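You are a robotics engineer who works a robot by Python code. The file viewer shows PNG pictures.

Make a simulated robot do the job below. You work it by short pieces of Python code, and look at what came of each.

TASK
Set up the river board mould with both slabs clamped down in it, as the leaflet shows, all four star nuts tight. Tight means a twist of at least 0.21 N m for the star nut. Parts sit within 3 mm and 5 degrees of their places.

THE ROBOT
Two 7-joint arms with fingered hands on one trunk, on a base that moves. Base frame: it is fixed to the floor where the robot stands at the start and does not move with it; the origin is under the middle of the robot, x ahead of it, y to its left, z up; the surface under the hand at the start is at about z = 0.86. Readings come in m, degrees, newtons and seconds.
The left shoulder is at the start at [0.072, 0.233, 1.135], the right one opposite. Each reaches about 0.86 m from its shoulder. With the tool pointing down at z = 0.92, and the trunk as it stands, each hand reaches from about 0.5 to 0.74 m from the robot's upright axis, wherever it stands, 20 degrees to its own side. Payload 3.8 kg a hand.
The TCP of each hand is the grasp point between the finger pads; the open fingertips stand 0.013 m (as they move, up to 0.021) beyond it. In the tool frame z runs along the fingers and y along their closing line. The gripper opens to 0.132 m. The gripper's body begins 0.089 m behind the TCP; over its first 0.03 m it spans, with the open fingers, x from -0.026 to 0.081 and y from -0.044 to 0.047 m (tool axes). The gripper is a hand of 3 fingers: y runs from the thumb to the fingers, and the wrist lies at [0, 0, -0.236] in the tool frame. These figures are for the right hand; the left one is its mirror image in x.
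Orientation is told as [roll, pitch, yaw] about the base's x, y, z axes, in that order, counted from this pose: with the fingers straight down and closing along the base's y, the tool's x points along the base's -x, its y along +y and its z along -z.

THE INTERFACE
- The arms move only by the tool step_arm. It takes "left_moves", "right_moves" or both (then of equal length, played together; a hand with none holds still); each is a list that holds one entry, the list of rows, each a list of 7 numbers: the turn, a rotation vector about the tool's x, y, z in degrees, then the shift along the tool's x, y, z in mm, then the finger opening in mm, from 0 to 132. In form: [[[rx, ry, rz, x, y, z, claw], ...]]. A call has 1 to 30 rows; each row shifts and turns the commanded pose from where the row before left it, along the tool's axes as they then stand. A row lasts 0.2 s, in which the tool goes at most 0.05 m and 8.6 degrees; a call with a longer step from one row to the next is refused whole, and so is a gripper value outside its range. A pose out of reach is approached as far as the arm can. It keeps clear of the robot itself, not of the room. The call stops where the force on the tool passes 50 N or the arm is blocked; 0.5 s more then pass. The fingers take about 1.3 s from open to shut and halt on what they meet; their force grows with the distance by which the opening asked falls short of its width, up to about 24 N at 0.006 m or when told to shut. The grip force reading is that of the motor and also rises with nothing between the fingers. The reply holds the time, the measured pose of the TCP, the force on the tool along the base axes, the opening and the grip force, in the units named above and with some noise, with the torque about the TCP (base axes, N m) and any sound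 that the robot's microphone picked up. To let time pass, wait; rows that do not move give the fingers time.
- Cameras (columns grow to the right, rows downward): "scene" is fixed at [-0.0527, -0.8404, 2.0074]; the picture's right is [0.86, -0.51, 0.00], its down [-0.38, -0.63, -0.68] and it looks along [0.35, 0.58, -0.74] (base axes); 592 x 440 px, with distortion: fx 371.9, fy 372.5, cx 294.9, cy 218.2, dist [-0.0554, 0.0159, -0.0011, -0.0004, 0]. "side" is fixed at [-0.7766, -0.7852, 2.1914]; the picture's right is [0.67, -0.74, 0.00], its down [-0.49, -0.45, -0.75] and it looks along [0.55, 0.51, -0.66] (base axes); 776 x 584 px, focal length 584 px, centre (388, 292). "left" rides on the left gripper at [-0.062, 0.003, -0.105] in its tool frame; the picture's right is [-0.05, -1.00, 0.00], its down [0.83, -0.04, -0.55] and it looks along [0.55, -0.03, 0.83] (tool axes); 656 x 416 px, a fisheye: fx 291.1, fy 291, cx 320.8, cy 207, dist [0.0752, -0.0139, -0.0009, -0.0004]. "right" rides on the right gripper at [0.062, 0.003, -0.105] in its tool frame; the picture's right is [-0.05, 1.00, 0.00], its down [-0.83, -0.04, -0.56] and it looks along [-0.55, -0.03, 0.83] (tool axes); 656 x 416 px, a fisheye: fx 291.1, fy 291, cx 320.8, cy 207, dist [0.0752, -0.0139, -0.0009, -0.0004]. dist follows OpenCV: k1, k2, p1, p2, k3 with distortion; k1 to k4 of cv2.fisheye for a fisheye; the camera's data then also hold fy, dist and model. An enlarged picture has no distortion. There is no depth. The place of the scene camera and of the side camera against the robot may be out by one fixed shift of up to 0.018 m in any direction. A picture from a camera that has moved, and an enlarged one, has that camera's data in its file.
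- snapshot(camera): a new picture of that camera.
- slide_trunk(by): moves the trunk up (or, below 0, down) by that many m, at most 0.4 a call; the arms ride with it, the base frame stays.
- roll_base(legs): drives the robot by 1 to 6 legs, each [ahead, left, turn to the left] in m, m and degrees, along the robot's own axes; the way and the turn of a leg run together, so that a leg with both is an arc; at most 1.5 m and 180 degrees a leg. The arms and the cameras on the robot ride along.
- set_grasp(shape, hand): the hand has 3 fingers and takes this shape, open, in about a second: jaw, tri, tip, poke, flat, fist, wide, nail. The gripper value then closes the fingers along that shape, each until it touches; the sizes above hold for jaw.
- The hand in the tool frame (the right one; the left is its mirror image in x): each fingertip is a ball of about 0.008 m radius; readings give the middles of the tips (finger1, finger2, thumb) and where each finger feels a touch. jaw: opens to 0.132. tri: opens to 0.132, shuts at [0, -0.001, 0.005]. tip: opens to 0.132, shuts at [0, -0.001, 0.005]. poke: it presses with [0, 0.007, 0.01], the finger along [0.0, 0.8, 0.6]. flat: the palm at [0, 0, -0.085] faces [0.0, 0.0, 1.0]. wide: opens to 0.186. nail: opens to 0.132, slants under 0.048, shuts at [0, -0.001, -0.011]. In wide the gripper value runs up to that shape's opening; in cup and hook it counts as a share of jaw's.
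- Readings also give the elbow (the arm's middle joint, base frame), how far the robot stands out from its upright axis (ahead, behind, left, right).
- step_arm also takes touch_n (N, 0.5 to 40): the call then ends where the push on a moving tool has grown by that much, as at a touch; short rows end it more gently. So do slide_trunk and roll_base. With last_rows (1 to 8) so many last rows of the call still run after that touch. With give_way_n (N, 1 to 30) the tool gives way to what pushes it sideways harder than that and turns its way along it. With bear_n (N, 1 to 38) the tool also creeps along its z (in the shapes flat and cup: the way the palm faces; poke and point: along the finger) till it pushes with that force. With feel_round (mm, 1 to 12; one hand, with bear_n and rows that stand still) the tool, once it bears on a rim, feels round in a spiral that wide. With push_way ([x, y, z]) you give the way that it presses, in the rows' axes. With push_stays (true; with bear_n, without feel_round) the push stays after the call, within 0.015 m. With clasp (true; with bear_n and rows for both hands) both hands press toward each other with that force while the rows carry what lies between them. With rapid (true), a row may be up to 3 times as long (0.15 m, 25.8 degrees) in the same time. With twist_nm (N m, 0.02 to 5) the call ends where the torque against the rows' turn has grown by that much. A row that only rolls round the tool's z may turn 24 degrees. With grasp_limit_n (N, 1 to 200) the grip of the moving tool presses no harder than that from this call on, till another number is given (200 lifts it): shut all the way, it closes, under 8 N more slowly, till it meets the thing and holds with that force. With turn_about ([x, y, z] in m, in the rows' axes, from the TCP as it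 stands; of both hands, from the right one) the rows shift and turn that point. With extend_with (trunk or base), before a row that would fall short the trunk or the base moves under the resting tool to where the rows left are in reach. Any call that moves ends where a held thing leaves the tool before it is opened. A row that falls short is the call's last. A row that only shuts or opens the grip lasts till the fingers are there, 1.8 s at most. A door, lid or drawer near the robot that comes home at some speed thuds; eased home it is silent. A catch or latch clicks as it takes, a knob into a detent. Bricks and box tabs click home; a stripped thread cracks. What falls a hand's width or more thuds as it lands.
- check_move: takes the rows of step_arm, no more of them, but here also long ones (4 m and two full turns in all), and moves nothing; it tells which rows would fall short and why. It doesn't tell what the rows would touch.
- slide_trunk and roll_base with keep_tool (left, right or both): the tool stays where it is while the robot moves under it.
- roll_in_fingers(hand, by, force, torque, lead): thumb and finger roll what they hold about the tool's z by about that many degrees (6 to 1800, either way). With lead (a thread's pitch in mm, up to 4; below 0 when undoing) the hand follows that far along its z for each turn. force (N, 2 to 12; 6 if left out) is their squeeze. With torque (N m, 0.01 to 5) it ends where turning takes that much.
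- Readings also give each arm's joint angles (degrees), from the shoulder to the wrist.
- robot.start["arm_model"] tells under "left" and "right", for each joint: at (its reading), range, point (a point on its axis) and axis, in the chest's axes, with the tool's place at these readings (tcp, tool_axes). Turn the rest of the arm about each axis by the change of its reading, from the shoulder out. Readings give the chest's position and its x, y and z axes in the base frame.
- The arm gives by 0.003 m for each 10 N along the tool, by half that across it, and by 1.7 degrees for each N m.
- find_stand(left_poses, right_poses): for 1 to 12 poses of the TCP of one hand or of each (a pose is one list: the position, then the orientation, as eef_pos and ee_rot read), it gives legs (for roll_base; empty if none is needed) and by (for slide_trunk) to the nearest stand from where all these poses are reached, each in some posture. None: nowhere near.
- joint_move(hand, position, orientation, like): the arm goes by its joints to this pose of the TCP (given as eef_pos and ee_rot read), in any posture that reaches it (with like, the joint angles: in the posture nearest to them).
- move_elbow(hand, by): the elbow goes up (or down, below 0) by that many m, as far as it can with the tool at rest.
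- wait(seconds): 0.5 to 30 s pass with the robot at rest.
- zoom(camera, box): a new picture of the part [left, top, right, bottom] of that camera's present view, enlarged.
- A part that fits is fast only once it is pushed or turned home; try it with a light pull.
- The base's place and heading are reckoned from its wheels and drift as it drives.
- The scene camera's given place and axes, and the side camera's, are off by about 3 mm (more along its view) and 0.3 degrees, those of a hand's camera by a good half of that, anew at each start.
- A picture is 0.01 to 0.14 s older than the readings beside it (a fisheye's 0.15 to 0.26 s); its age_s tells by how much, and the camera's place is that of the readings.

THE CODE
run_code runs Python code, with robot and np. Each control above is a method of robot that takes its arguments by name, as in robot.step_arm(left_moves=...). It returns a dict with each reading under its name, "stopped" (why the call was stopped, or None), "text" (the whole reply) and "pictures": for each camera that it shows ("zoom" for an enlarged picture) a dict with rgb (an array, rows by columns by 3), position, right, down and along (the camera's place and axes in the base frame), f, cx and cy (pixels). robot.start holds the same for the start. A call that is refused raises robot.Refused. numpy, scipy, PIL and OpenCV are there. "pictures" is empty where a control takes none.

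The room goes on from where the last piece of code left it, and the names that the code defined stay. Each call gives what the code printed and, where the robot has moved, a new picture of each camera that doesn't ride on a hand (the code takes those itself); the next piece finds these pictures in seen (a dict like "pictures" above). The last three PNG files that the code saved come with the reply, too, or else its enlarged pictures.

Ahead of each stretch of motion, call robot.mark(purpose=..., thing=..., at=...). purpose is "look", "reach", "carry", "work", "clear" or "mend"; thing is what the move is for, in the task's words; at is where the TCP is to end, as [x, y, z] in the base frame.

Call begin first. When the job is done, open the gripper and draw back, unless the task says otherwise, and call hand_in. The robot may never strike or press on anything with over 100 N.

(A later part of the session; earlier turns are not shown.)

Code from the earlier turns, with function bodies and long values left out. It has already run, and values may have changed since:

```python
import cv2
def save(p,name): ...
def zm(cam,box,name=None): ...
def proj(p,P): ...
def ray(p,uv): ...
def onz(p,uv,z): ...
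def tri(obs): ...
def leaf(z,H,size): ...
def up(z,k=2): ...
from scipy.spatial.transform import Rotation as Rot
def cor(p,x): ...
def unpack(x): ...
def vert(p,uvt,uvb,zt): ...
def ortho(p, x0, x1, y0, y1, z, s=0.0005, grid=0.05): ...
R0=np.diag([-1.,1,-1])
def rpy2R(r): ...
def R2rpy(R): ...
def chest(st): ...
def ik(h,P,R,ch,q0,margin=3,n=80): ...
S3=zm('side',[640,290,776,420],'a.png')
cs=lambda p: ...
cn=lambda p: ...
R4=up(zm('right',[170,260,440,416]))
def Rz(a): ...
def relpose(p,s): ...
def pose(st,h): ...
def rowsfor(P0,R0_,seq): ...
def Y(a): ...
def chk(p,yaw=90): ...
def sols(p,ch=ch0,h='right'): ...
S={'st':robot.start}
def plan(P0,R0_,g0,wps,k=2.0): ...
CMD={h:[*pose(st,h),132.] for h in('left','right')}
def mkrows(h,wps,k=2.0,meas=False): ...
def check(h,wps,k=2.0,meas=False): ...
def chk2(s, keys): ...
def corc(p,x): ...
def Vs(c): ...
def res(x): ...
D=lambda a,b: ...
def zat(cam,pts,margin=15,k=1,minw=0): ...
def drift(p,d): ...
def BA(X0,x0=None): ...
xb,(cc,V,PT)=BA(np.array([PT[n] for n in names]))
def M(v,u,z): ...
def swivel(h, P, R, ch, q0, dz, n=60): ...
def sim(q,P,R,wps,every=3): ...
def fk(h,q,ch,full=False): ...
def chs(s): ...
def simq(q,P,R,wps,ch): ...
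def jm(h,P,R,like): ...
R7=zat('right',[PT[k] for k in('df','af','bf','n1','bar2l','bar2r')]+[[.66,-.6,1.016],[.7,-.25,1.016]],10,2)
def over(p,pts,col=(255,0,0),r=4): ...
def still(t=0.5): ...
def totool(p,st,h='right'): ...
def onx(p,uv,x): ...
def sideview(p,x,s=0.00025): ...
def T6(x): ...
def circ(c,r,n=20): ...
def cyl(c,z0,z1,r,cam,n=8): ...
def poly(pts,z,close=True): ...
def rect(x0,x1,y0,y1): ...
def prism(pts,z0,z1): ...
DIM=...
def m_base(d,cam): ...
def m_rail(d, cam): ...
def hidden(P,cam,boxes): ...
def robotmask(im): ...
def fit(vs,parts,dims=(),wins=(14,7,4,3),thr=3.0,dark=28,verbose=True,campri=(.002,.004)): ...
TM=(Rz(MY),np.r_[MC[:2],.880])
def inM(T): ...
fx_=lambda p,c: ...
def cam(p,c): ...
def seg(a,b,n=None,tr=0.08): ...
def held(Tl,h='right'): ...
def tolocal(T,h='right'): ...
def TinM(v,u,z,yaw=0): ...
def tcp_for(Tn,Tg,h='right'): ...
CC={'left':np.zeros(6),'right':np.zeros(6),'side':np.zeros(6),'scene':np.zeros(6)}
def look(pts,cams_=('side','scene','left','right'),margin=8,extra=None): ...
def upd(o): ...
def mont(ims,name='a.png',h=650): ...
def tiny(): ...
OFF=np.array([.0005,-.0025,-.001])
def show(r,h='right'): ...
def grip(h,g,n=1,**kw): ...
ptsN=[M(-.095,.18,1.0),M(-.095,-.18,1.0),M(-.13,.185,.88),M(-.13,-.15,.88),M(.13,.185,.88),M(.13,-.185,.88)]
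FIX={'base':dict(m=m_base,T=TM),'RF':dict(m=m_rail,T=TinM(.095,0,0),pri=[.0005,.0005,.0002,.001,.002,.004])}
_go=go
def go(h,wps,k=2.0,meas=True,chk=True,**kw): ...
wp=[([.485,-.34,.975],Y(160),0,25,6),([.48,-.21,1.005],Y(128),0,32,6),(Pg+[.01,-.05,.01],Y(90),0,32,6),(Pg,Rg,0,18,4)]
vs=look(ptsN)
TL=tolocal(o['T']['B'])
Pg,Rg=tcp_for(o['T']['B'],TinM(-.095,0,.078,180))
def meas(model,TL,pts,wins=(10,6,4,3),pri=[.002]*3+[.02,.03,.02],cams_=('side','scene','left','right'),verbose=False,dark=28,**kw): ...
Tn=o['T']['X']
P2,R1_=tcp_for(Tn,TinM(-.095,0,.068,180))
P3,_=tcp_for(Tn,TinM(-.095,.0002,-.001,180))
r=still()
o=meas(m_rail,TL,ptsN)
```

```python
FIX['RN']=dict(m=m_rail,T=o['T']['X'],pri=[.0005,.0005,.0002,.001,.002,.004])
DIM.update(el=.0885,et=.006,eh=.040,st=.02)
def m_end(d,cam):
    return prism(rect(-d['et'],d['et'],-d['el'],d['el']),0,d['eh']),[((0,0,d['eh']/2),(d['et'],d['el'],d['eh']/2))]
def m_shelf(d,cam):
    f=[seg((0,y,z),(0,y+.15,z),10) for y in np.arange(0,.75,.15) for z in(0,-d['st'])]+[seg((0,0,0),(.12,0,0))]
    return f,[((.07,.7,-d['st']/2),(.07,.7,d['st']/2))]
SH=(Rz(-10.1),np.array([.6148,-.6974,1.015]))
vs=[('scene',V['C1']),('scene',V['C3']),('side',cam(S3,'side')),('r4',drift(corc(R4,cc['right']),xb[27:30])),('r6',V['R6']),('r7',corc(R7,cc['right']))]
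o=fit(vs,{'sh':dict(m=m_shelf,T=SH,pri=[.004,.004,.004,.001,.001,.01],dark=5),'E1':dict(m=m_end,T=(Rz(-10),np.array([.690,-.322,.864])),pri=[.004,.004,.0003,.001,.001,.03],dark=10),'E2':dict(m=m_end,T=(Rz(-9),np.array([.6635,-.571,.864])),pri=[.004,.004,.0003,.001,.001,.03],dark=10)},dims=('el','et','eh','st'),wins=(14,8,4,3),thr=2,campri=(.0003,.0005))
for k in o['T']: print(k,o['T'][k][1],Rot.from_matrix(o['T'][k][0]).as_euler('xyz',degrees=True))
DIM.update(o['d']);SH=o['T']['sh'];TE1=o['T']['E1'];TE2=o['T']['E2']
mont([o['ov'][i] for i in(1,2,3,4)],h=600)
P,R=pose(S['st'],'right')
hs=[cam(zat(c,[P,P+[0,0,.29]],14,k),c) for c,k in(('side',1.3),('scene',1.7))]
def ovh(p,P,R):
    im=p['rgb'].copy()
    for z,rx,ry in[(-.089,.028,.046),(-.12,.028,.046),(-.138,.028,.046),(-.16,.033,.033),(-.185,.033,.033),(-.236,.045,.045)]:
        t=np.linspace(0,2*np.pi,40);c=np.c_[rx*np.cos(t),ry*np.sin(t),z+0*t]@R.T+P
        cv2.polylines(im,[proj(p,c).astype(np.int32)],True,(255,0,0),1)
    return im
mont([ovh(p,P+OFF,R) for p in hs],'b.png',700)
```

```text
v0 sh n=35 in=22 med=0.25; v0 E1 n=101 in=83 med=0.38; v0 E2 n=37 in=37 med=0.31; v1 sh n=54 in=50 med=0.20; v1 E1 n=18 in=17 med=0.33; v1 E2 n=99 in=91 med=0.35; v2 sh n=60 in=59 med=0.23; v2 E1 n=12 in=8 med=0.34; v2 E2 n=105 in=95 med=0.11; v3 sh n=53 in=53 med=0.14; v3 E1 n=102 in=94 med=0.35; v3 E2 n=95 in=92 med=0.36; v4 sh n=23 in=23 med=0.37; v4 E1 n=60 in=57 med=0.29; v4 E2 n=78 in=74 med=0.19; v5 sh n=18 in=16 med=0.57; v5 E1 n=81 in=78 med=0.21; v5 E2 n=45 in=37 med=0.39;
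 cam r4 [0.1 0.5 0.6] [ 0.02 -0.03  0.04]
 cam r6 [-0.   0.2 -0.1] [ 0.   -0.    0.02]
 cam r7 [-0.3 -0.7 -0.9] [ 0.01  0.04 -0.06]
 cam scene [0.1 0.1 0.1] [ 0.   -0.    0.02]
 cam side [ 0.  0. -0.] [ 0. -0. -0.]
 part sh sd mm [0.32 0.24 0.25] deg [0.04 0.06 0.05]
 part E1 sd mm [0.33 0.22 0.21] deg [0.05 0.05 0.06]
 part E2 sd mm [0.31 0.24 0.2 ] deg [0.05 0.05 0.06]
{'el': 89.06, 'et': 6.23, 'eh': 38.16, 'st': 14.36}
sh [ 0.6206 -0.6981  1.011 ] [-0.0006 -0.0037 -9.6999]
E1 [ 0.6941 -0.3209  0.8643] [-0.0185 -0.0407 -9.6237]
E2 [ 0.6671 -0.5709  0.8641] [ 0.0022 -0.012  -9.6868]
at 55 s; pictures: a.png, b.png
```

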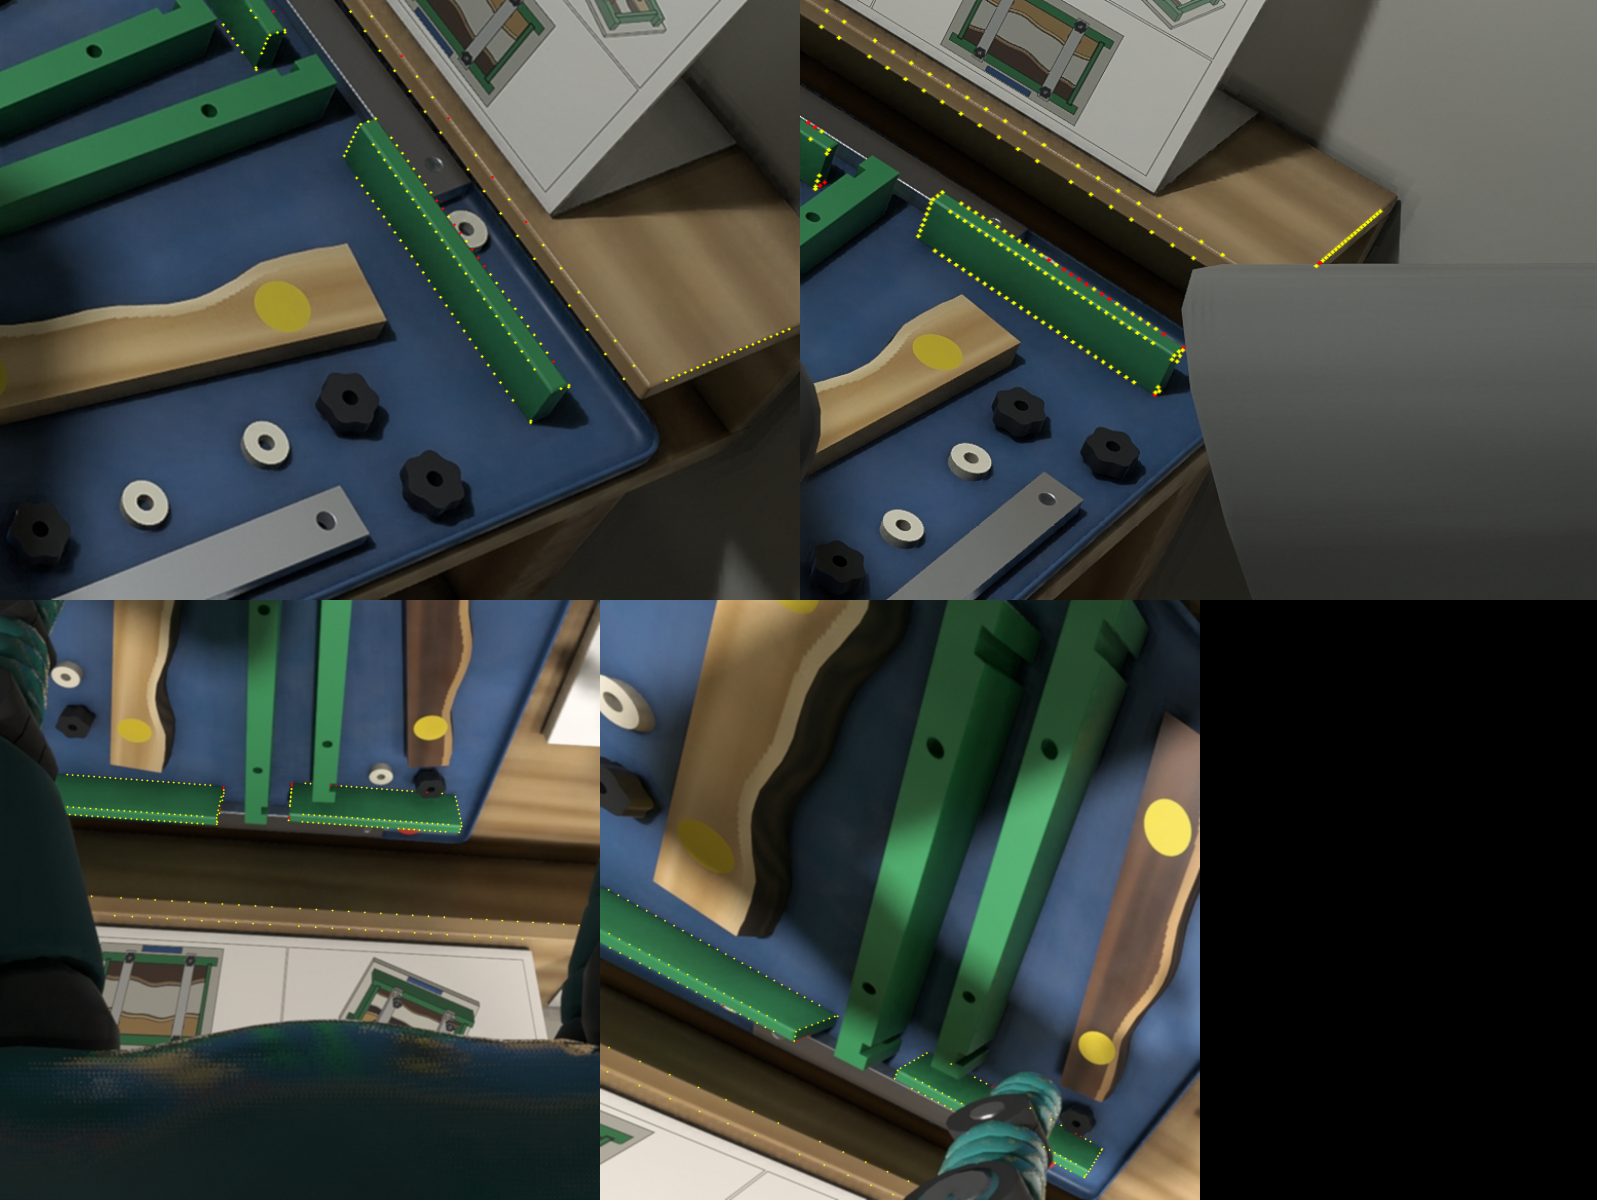

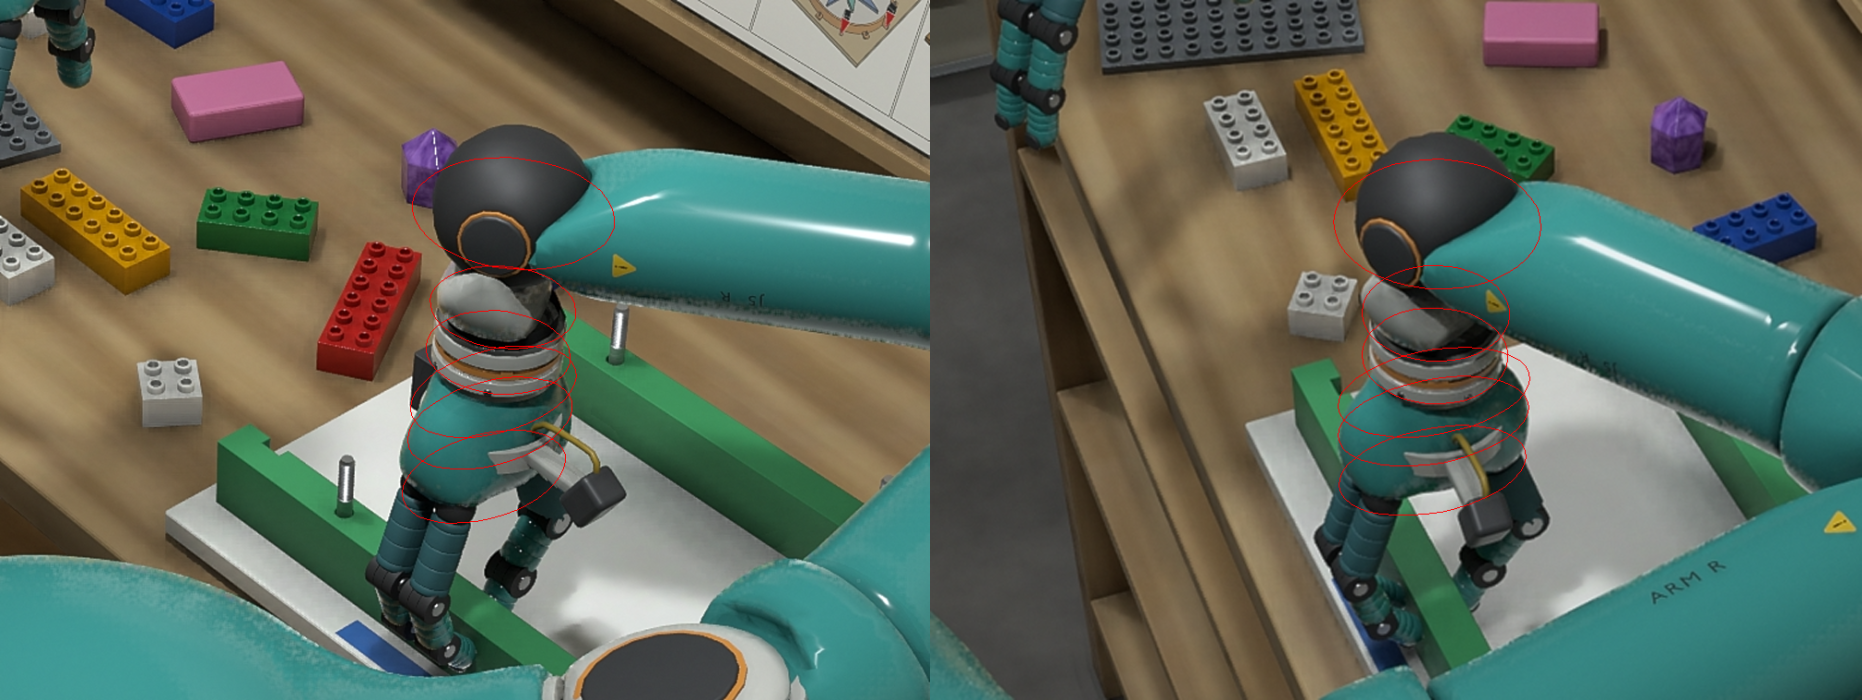

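```python
k0=hs[0]['rgb'].shape[0]/700;k1=hs[1]['rgb'].shape[0]/700
pr=robot.snapshot(camera='right')['pictures']['right'];prc=cor(cam(pr,'right'),CC['right'])
for nm,a,b in[('f j2',(432,608),(427,588)),('f j3',(438,638),(453,627)),('t j2',(559,523),(605,521)),('t j3',(521,580),(559,575)),('cam',(592,490),(555,520))]:
    X_,e=tri([(hs[0],np.array(a)*k0),(hs[1],np.array(b)*k1)]);print(nm,R.T@(X_-P-OFF),e)
pt=totool(cam(pr,'right'),S['st'])
mont([sideview(pt,0.0),sideview(pt,0.012)],h=600);print(S['st']['right_fingertips'])
def B(d,l,z): return np.r_[(SH[0]@[d,l,0])[:2]+SH[1][:2],z]
def toB(p): return np.r_[((np.array(p)-SH[1])@SH[0])[:2],p[2]]
PT['p4']=onz(V['C1'],(801,208),.880);PT['w4']=onz(V['C3'],(689,338),.872)
for k in('p4','w4','w1','n1','n2','n4','bar2l','bar2r','w2','bar1f'): print(k,toB(PT[k]))
print(toB(TE1[1]),toB(TE2[1]))
```

```text
f j2 [ 0.0163  0.0448 -0.0423] [array([0.4, 0.4]), array([-0.2, -0.7])]
f j3 [ 0.0106  0.0301 -0.0092] [array([3.2, 7. ]), array([-1.4, -7.6])]
t j2 [ 0.0035 -0.0523 -0.0394] [array([-0.5, -2.1]), array([0.2, 2. ])]
t j3 [ 0.0066 -0.0273 -0.0166] [array([0.9, 1.4]), array([-0.4, -1.7])]
cam [ 0.0695  0.0039 -0.1225] [array([1.5, 3.2]), array([-0.7, -3.7])]
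[[0.0116, 0.0157, 0.0047], [-0.012, 0.0162, 0.005], [-0.0001, -0.0171, 0.0028]]
p4 [0.04   0.4285 0.88  ]
w4 [0.0537 0.1531 0.872 ]
w1 [-0.0261  0.3861  0.8718]
n1 [-0.0262  0.4374  0.8827]
n2 [-0.075   0.0867  0.8826]
n4 [-0.0583  0.0319  0.8815]
bar2l [0.0563 0.384  0.8772]
bar2r [0.0564 0.1923 0.8805]
w2 [-0.1265  0.0842  0.8716]
bar1f [-0.1238  0.0345  0.8779]
[0.0089 0.3842 0.8643] [0.0244 0.1333 0.8641]
at 55 s; pictures: a.png
```

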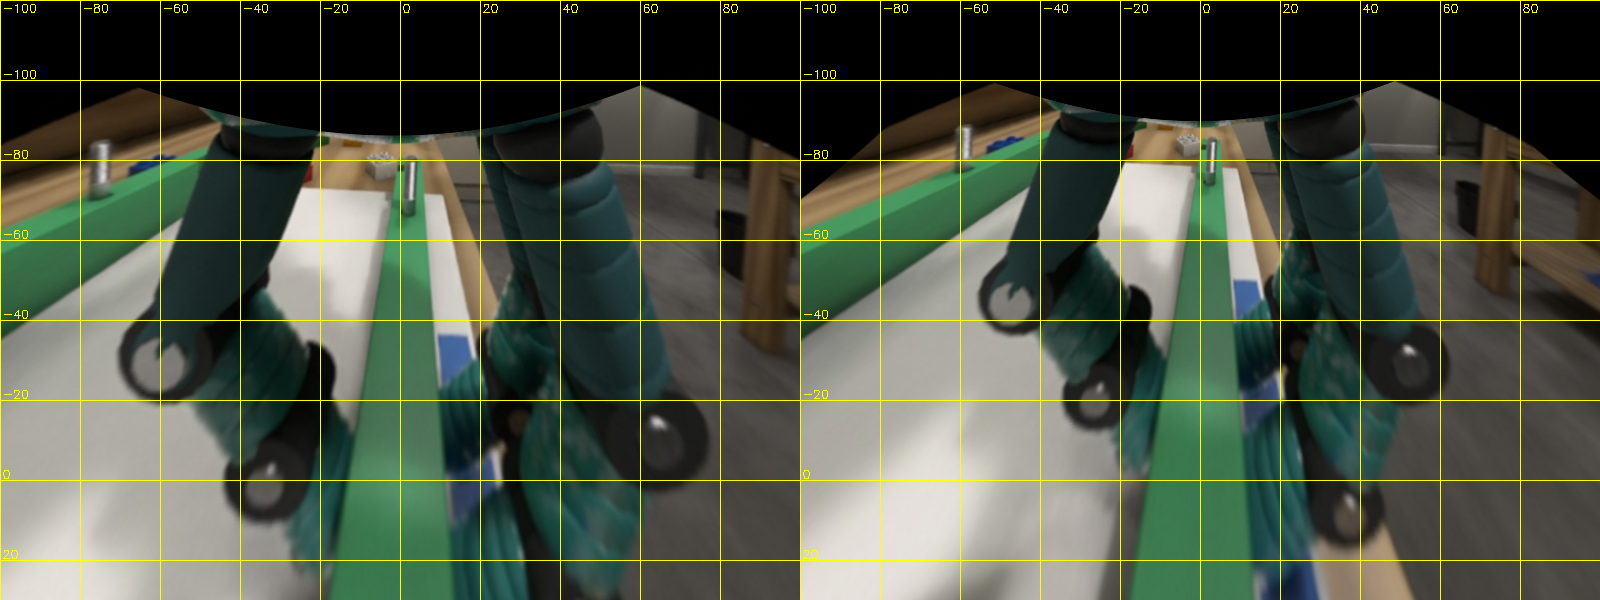

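```python
def handsph(g):
    a=(g-19)/17;a=np.clip(a,-1.2,3);S_=[]
    def chain(x,pts,rs):
        for i in range(len(pts)-1):
            for t in np.linspace(0,1,5): S_.append([x,*(np.array(pts[i])*(1-t)+np.array(pts[i+1])*t),rs[i]*(1-t)+rs[i+1]*t])
    for x in(-.012,.012): chain(x,[(g/2000+.008,.005),(.031+.008*a,-.013),(.044+.005*a,-.043),(.029,-.09)],[.008,.009,.010,.012])
    chain(0,[(-g/2000-.0085,.004),(-.029-.008*a,-.0155),(-.051-.004*a,-.042),(-.029,-.09)],[.008,.009,.010,.013])
    for y in(-.02,0,.02):
        for z in(-.108,-.125): S_.append([0,y,z,.028])
    S_+=[[0,0,z,.032] for z in(-.15,-.17,-.19,-.21)]+[[0,0,-.236,.038],[-.033,0,-.128,.013],[-.033,0,-.112,.013],[.04,0,-.115,.012],[.066,.003,-.110,.019]]
    return np.array(S_)
def sdbox(P,T,c,hs):
    q=np.abs((P-T[1])@T[0]-c)-hs;return np.linalg.norm(np.maximum(q,0),axis=1)+np.minimum(q.max(1),0)
def sdcyl(P,c,r,z0,z1):
    q=np.c_[np.linalg.norm(P[:,:2]-np.array(c)[:2],axis=1)-r,np.abs(P[:,2]-(z0+z1)/2)-(z1-z0)/2];return np.linalg.norm(np.maximum(q,0),axis=1)+np.minimum(q.max(1),0)
TBn=(SH[0],np.r_[SH[1][:2],0])
def ydir(a,b): return Rz(np.degrees(np.arctan2(*(b-a)[1::-1]))-90)
OB={'shelf':lambda P:sdbox(P,TBn,[.08,.7,1.0035],[.08,.7,.0095]),
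'leaflet':lambda P:sdbox(P,(SH[0]@Rot.from_euler('y',16,degrees=True).as_matrix(),B(.012,.5,1.014)),[.02,0,.15],[.02,.42,.15]),
'floor':lambda P:P[:,2]-.864,
'rimB':lambda P:sdbox(P,TBn,[.078,.25,.867],[.005,.25,.008]),
'dark':lambda P:sdbox(P,(ydir(PT['dn'],PT['df']),np.r_[((PT['dn']+PT['df'])/2)[:2],.875]),[-.005,0,0],[.026,.143,.011]),
'light':lambda P:sdbox(P,(ydir(PT['ln'],PT['lf']),np.r_[((PT['ln']+PT['lf'])/2)[:2],.875]),[-.005,0,0],[.028,.143,.011]),
'E1':lambda P:sdbox(P,TE1,[0,0,.02],[.006,.089,.02]),'E2':lambda P:sdbox(P,TE2,[0,0,.02],[.006,.089,.02]),
'bar2':lambda P:sdbox(P,TBn,[.0563,.288,.871],[.0135,.113,.007]),
'bar1':lambda P:sdbox(P,(ydir(PT['bar1n'],PT['bar1f']),np.r_[((PT['bar1n']+PT['bar1f'])/2)[:2],.871]),[0,0,0],[.0135,.113,.007]),
'rails':lambda P:np.minimum(sdbox(P,TM,[.095,0,.02],[.011,.172,.02]),sdbox(P,TM,[-.095,0,.02],[.011,.172,.02])),
'studs':lambda P:np.min([sdcyl(P,PT[k],.004,.88,.956) for k in('sNL','sNR','sFL','sFR')],0),'plate':lambda P:sdbox(P,TM,[0,0,-.01],[.13,.185,.0107])}
def addc(k,r,h): OB[k]=lambda P,k=k:sdcyl(P,PT[k],r,.864,.864+h)
for k in('n1','n2','n3','n4'): addc(k,.0175,.019)
for k in('w1','w2','w3','w4'): addc(k,.0118,.008)
for k in('p1','p2','p3','p4'): addc(k,.0135,.018)
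def clear(P,R,g,lim=.015,sph=None):
    s=handsph(g) if sph is None else sph;W=s[:,:3]@R.T+P
    return {k:round(float(d*1000),1) for k,f in OB.items() for d in[(f(W)-s[:,3]).min()] if d<lim}
def clearpath(wps,start=None,k=2.0,lim=.012):
    P,R=start[:2] if start else pose(S['st'],'right');g=start[2] if start else CMD['right'][2];out={}
    for i,(p,r,g) in enumerate(plan(P,R,g,[(w[0],w[1],w[2],(w[3] if len(w)>3 else 40)/2,(w[4] if len(w)>4 else 7.5)/2) for w in wps],2*k)):
        for k_,d in clear(p+OFF,r,g,lim).items():
            if d<out.get(k_,(99,))[0]: out[k_]=(d,i//2)
    return out
def Tilt(yaw,th,head=-9.7):
    # hand leans toward the robot by th (fingers point forward-down along heading head)
    return Rot.from_rotvec(-np.radians(th)*(Rz(head)@[0,1,0])).as_matrix()@Y(yaw)
for yaw in(260.3,80.3):
  for th in(38,42,45):
    R_=Tilt(yaw,th);C=B(.0089,.355,.864+.028);P_=C-R_[:,2]*.0045
    print(yaw,th,R_[:,2].round(2),clear(P_,R_,36))
ch=chest(S['st']);q0=np.array(S['st']['right_joint angles']);P,R=pose(S['st'],'right')
for yaw in(260.3,80.3):
    R_=Tilt(yaw,42);P_=B(.006,.355,.895)
    w=[(P+[0,0,.08],R),([.5,-.12,1.0],Tilt((yaw+82)/2,10)),(B(-.08,.355,.94),R_),(P_,R_)]
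    q,wo,e=simq(q0,P,R,w,ch);print(yaw,q.round(0),wo,fk('right',q,ch,True)[2][3])
```

```text
260.3 38 [ 0.61 -0.1  -0.79] {'shelf': 10.5, 'floor': 4.1, 'E1': 7.1, 'w1': 12.8}
260.3 42 [ 0.66 -0.11 -0.74] {'shelf': 14.0, 'floor': 2.6, 'E1': 6.1, 'w1': 12.1}
260.3 45 [ 0.7  -0.12 -0.71] {'floor': 1.6, 'E1': 5.1, 'w1': 11.6}
80.3 38 [ 0.61 -0.1  -0.79] {'shelf': 8.3, 'floor': 3.6, 'E1': 6.2, 'w1': 1.7}
80.3 42 [ 0.66 -0.11 -0.74] {'shelf': 11.1, 'floor': 2.2, 'E1': 5.0, 'w1': 0.5}
80.3 45 [ 0.7  -0.12 -0.71] {'shelf': 13.6, 'floor': 1.3, 'E1': 4.1, 'w1': -0.5}
260.3 [  80.  125.  -92.  120. -135.   40.  -88.] 0.00028839522674006346 [ 0.3321 -0.4691  1.2398]
80.3 [  91.  126. -100.  120. -135.   43.   89.] 8.313421374669961e-05 [ 0.3279 -0.4762  1.2281]
at 55 s; pictures: none, as the robot has not moved
```

```python
RE=Tilt(260.3,38);PE=B(.0089,.355,.864+.028)-RE[:,2]*.0045
pre=PE+B(-.014,0,.016)-B(0,0,0)
wp=[(P+[0,0,.085],R,40,25),([.50,-.12,1.0],Tilt(150,8),38,30,8),(B(-.13,.365,.975),Tilt(235,30),36,30,8),(B(-.06,.355,.925)-OFF,RE,36,25,6),(pre-OFF,RE,36,14)]
CMD['right'][2]=38
print(clearpath(wp));print(clearpath([(PE-OFF,RE,36,5)],start=(pre-OFF,RE,36)));print(check('right',wp+[(PE-OFF,RE,36)],meas=True));CMD['right'][2]=0;tiny()
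```

```text
{'rails': (8.0, 0), 'shelf': (3.5, 33), 'E1': (11.3, 33)}
{'shelf': (3.6, 0), 'E1': (5.3, 3), 'floor': (4.1, 6)}
(34, 'every row is in reach')
at 55 s; pictures: scene, side, t.png
```

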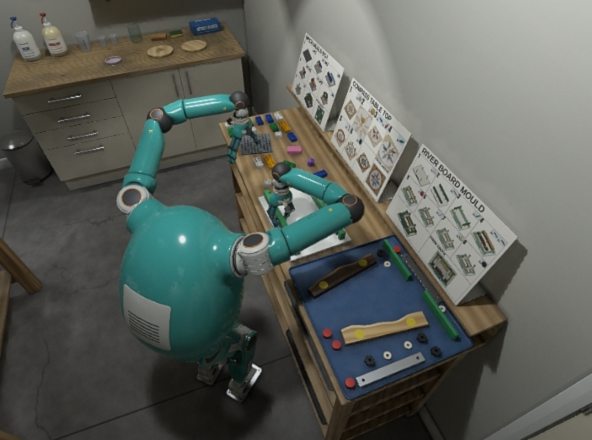

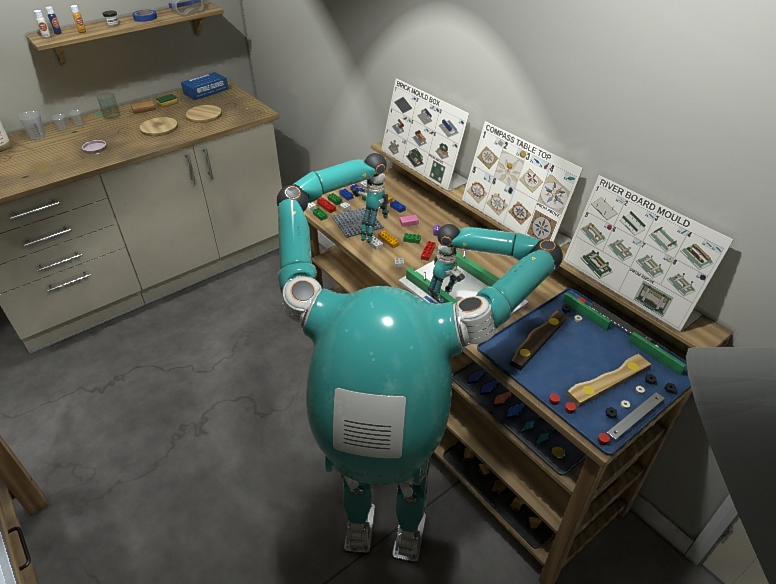

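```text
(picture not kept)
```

```python
dB=lambda d,l,z:B(d,l,z)-B(0,0,0)
RE=Tilt(260.3,40);PE=B(.0089,.355,.864+.028)-RE[:,2]*.0045
pre=PE+dB(-.034,0,.013)
wp=[(P+[0,0,.085],R,40,25),([.50,-.12,1.0],Tilt(150,8),38,30,8),(B(-.14,.365,.97),Tilt(235,30),36,30,8),(B(-.07,.355,.922)-OFF,RE,36,25,6),(pre-OFF,RE,36,14)]
fin=[(PE+dB(-.008,0,.009)-OFF,RE,36,5),(PE-OFF,RE,36,4)]
CMD['right'][2]=38
print(clearpath(wp));print(clearpath(fin,start=(pre-OFF,RE,36),k=1))
robot.mark(purpose='clear',thing='second long rail',at=list(P+[0,0,.085]))
r=grip('right',38)
robot.mark(purpose='reach',thing='first end plate',at=list(PE))
r=go('right',wp);r=still()
def selfloc(pts,parts,wins=(14,8,4,3),name='a.png',margin=30):
    z=cam(zat('right',pts,margin,1.5),'right')
    o=fit([('right',cor(z,np.r_[OFF,0,0,0]))],parts,wins=wins,campri=(.003,.002),thr=2)
    x=o['cam']['right'];P,R=pose(S['st'],'right')
    off=OFF+x[:3]+np.cross(x[3:],P-z['position']);print('TCP true-reported',(off*1000).round(1));save(o['ov'][0],name);return off,o
off,o=selfloc([B(.009,.29,.9),B(.009,.47,.9),B(.024,.05,.9),B(0,.3,1.0),B(-.06,.3,.864)],{'E1':dict(m=m_end,T=TE1,dark=8),'E2':dict(m=m_end,T=TE2,dark=8),'sh':dict(m=m_shelf,T=SH,dark=5)})
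```

```text
{'rails': (8.0, 0), 'E1': (10.7, 32)}
{'E1': (5.3, 7), 'shelf': (9.2, 6), 'floor': (3.3, 9)}
t=56.2 | pos [0.4108, 0.0634, 0.9102] rot [2.9, 0.8, 82.6] F [-0.1, -0.5, -0.4] M [-0.01, -0.01, 0.02] w 0.0381 gf 0.1 q [105, 65, -73, 121, -81, 85, 120] elbz 1.1643
t=63.7 | pos [0.6524, -0.3403, 0.9051] rot [39.8, 0.3, -99.9] F [0.2, 0.3, -0.1] M [0.03, 0.0, 0.01] w 0.0361 gf 0.1 q [86, 129, -94, 126, -130, 44, -91] elbz 1.2432
   err mm [ 0.1  0.7 -4.3] deg [ 0.33  0.15 -0.2 ]
 v0 E1 n=69 in=56 med=0.41; v0 E2 n=113 in=110 med=0.36; v0 sh n=5 in=4 med=0.03;
 cam right [-0.2 -0.3  1.3] [-0.05  0.05 -0.  ]
TCP true-reported [ 0.2 -2.8  0.3]
at 64 s; pictures: scene, side, a.png
```

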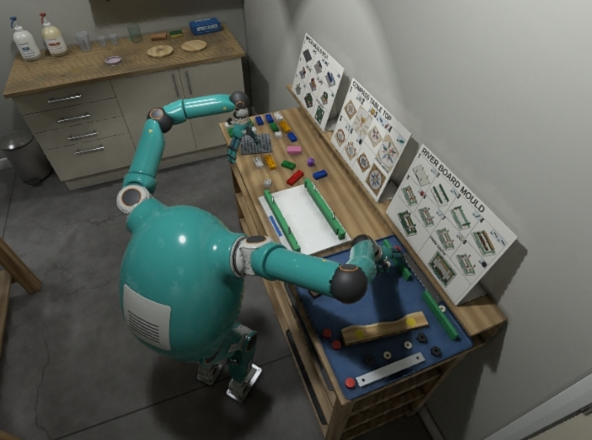

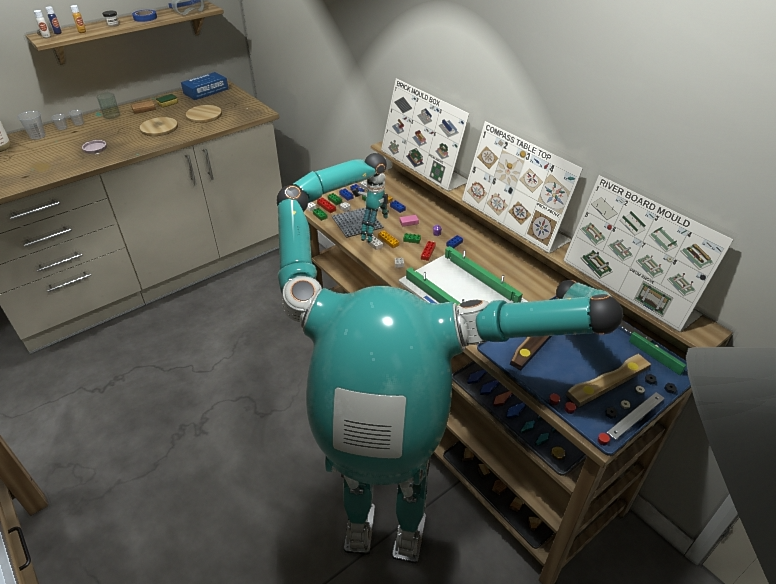

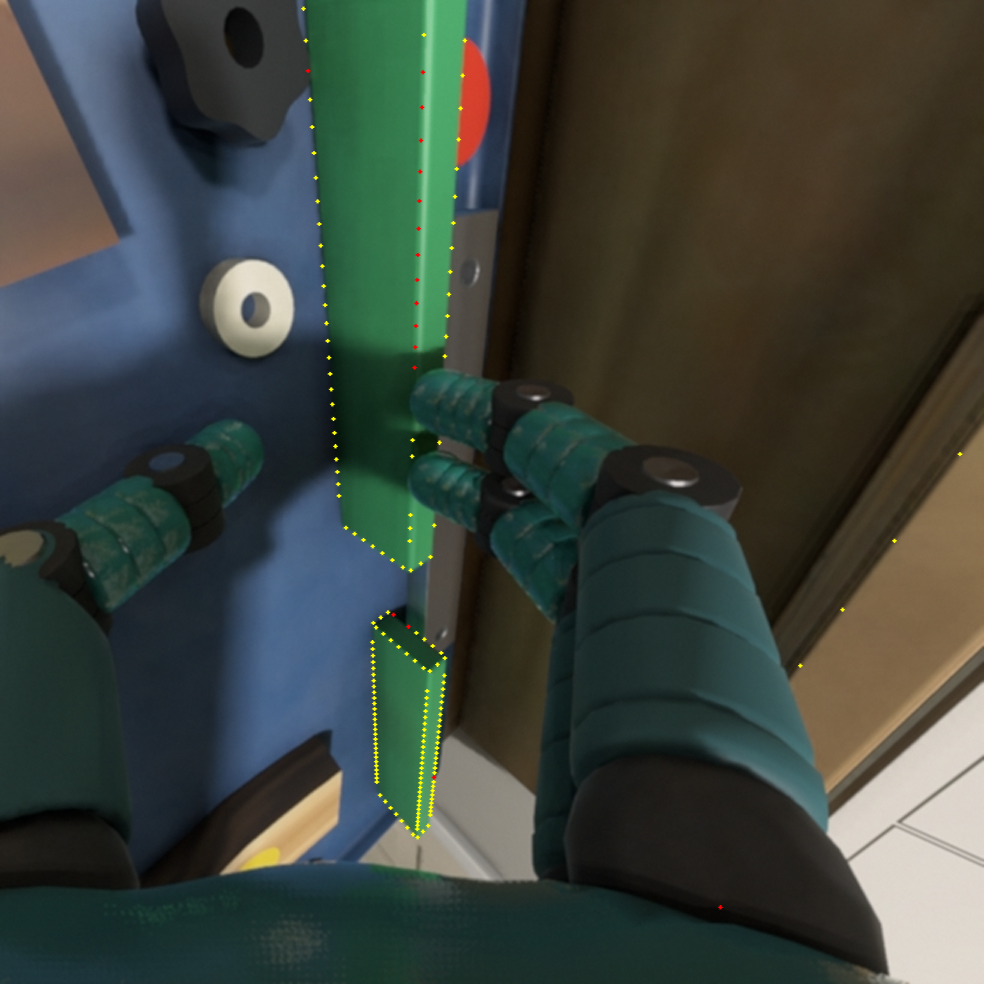

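```python
OFF=off
fin=[(PE+dB(-.028,0,.011)-OFF,RE,36,5),(PE+dB(-.008,0,.009)-OFF,RE,36,5),(PE-OFF,RE,36,4)]
r=go('right',fin,k=1,touch_n=4)
P,R=pose(r,'right');print(clear(P+OFF,R,36))
z=zat('right',[B(.009,.29,.9),B(.009,.42,.9),B(-.04,.35,.864)],40,1.2);save(z,'a.png')
```

```text
t=66.6 | pos [0.6852, -0.3484, 0.8943] rot [39.7, -0.2, -99.8] F [0.2, 0.5, 0.7] M [0.03, 0.0, 0.0] w 0.0359 gf 0.0 q [85, 124, -94, 118, -128, 42, -94] elbz 1.2373
   > right_touch: [-, -, [0.0034, -0.0316, 0.0149]]
   err mm [-0.9 -2.  -0.8] deg [-0.15  0.33 -0.1 ]
{'shelf': 13.3, 'floor': 2.6, 'E1': 6.1, 'w1': 14.1}
at 67 s; pictures: scene, side, a.png
```

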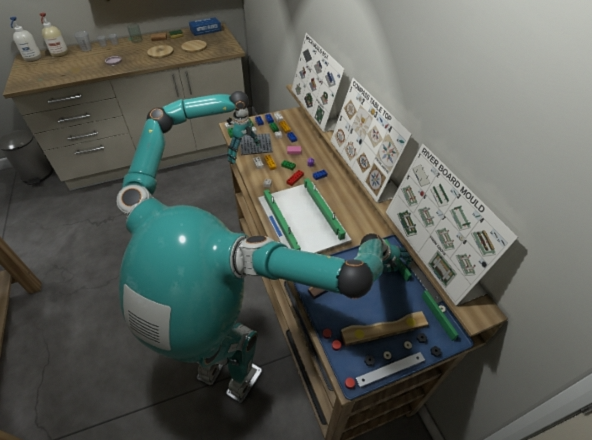

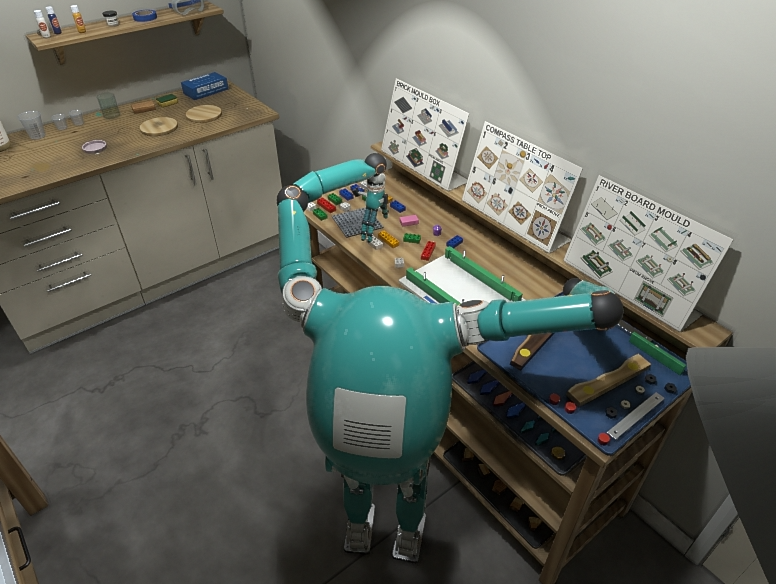

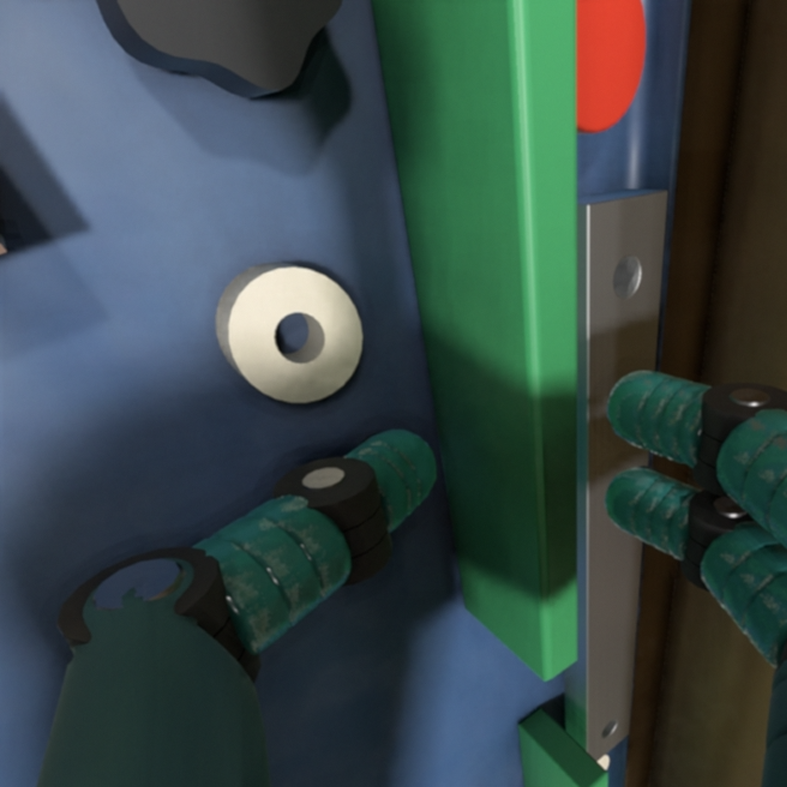

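```python
r=go('right',[(P+dB(-.001,0,0),R,24,1),(P+dB(-.004,0,0),R,8,1)],k=1,grasp_limit_n=8)
r=grip('right',0);r=still();print(r['right_fingertips'],r['right_mean force'])
z=zat('right',[B(.009,.29,.9),B(.009,.42,.9),B(-.04,.35,.864)],40,1.2);save(z,'a.png')
```

```text
t=68.4 | pos [0.6838, -0.3464, 0.8956] rot [39.7, -0.2, -99.8] F [-0.4, -0.2, 0.4] M [-0.02, 0.02, -0.01] w 0.0129 gf 7.6 q [85, 125, -94, 119, -128, 42, -93] elbz 1.2352
   > right_touch: [[0.0112, 0.0066, 0.0026], [-0.0117, 0.0079, 0.0032], [-0.0002, -0.0057, 0.0043]]
   err mm [2.5 1.3 1.3] deg [ 0.  0. -0.]
t=68.7 | pos [0.6838, -0.3464, 0.8956] rot [39.7, -0.2, -99.8] F [0.4, 0.2, 0.4] M [-0.01, -0.01, -0.03] w 0.013 gf 8.2 q [85, 125, -94, 119, -128, 42, -93] elbz 1.2352
   > right_touch: [[0.0106, 0.0061, 0.0035], [-0.0115, 0.0075, 0.0037], [0.0002, -0.0058, 0.0044]]
[[0.0115, 0.0123, 0.0038], [-0.0118, 0.0135, 0.005], [0.0002, -0.0112, 0.0035]] [0.04, 0.19, -0.29]
at 69 s; pictures: scene, side, a.png
```

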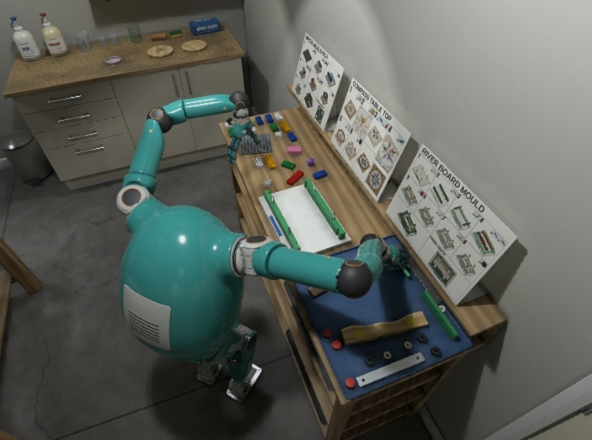

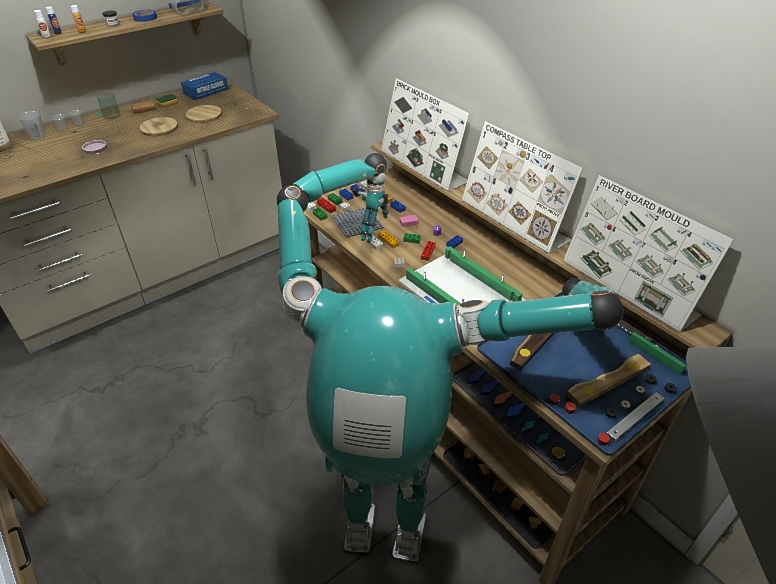

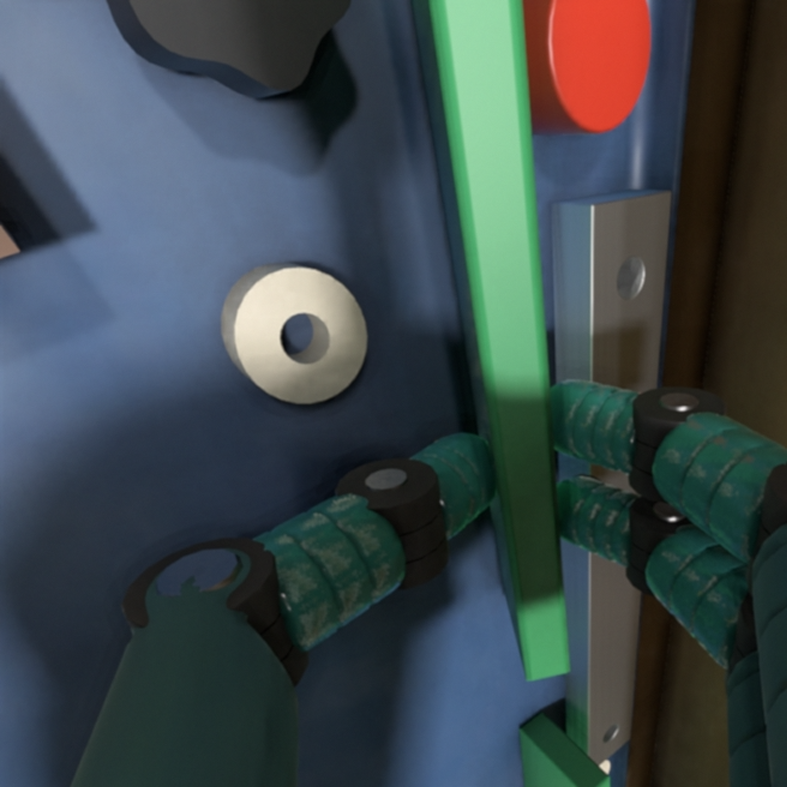

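```python
P,R=pose(S['st'],'right')
TL=tolocal((Tilt(0,30)@R0.T@SH[0],B(.019,.384,.867)-OFF))
z=cam(zat('right',[B(.009,.29,.9),B(.009,.47,.9),B(.024,.05,.9),B(-.06,.3,.864)],30,1.5),'right')
T0=held(TL);T0=(T0[0]@Rz(2),T0[1]+OFF)
o=fit([('right',cor(z,np.r_[OFF,0,0,0]))],{'E2':dict(m=m_end,T=TE2,dark=8),'X':dict(m=m_end,T=T0,pri=[.004,.001,.002,.01,.1,.05],dark=8)},wins=(25,14,8,4,3),campri=(.001,.001),thr=2)
TL=tolocal((o['T']['X'][0],o['T']['X'][1]-OFF));print(TL[1],Rot.from_matrix(TL[0]).as_euler('xyz',degrees=True),TL[0]);save(o['ov'][0],'a.png')
Pg,Rg=tcp_for(held(TL),TinM(0,.1505,.055,-90));print(Pg,R2rpy(Rg))
wp=[(P+dB(-.013,0,.024),R,0,8),(P+dB(-.06,0,.035),R,0,16),(P+dB(-.13,.03,.075),Tilt(240,22),0,28,6),([.51,-.12,1.01],Tilt(200,3),0,32,6),(Pg+[0,-.07,.045],Rg,0,32,6),(Pg-OFF,Rg,0,18,4)]
del OB['E1']
CMD['right'][2]=12;print(clearpath([(w[0],w[1],12)+w[3:] for w in wp]));CMD['right'][2]=0;print(check('right',wp,meas=True))
```

```text
v0 E2 n=104 in=99 med=0.25; v0 X n=30 in=25 med=0.39;
 cam right [-0.5  1.5 -0.9] [ 0.01  0.02 -0.01]
 part X sd mm [0.4  0.89 0.94] deg [0.55 0.58 0.12]
[ 0.0296 -0.0059  0.0331] [-179.3387   -7.8861   87.5594] [[ 0.0422  0.9991 -0.0057]
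 [ 0.9896 -0.041   0.1376]
 [ 0.1372 -0.0114 -0.9905]]
[0.4967 0.2002 0.9688] [  7.9069  -0.3259 169.8246]
{'shelf': (6.8, 4)}
(33, 'every row is in reach')
at 69 s; pictures: scene, side, a.png
```

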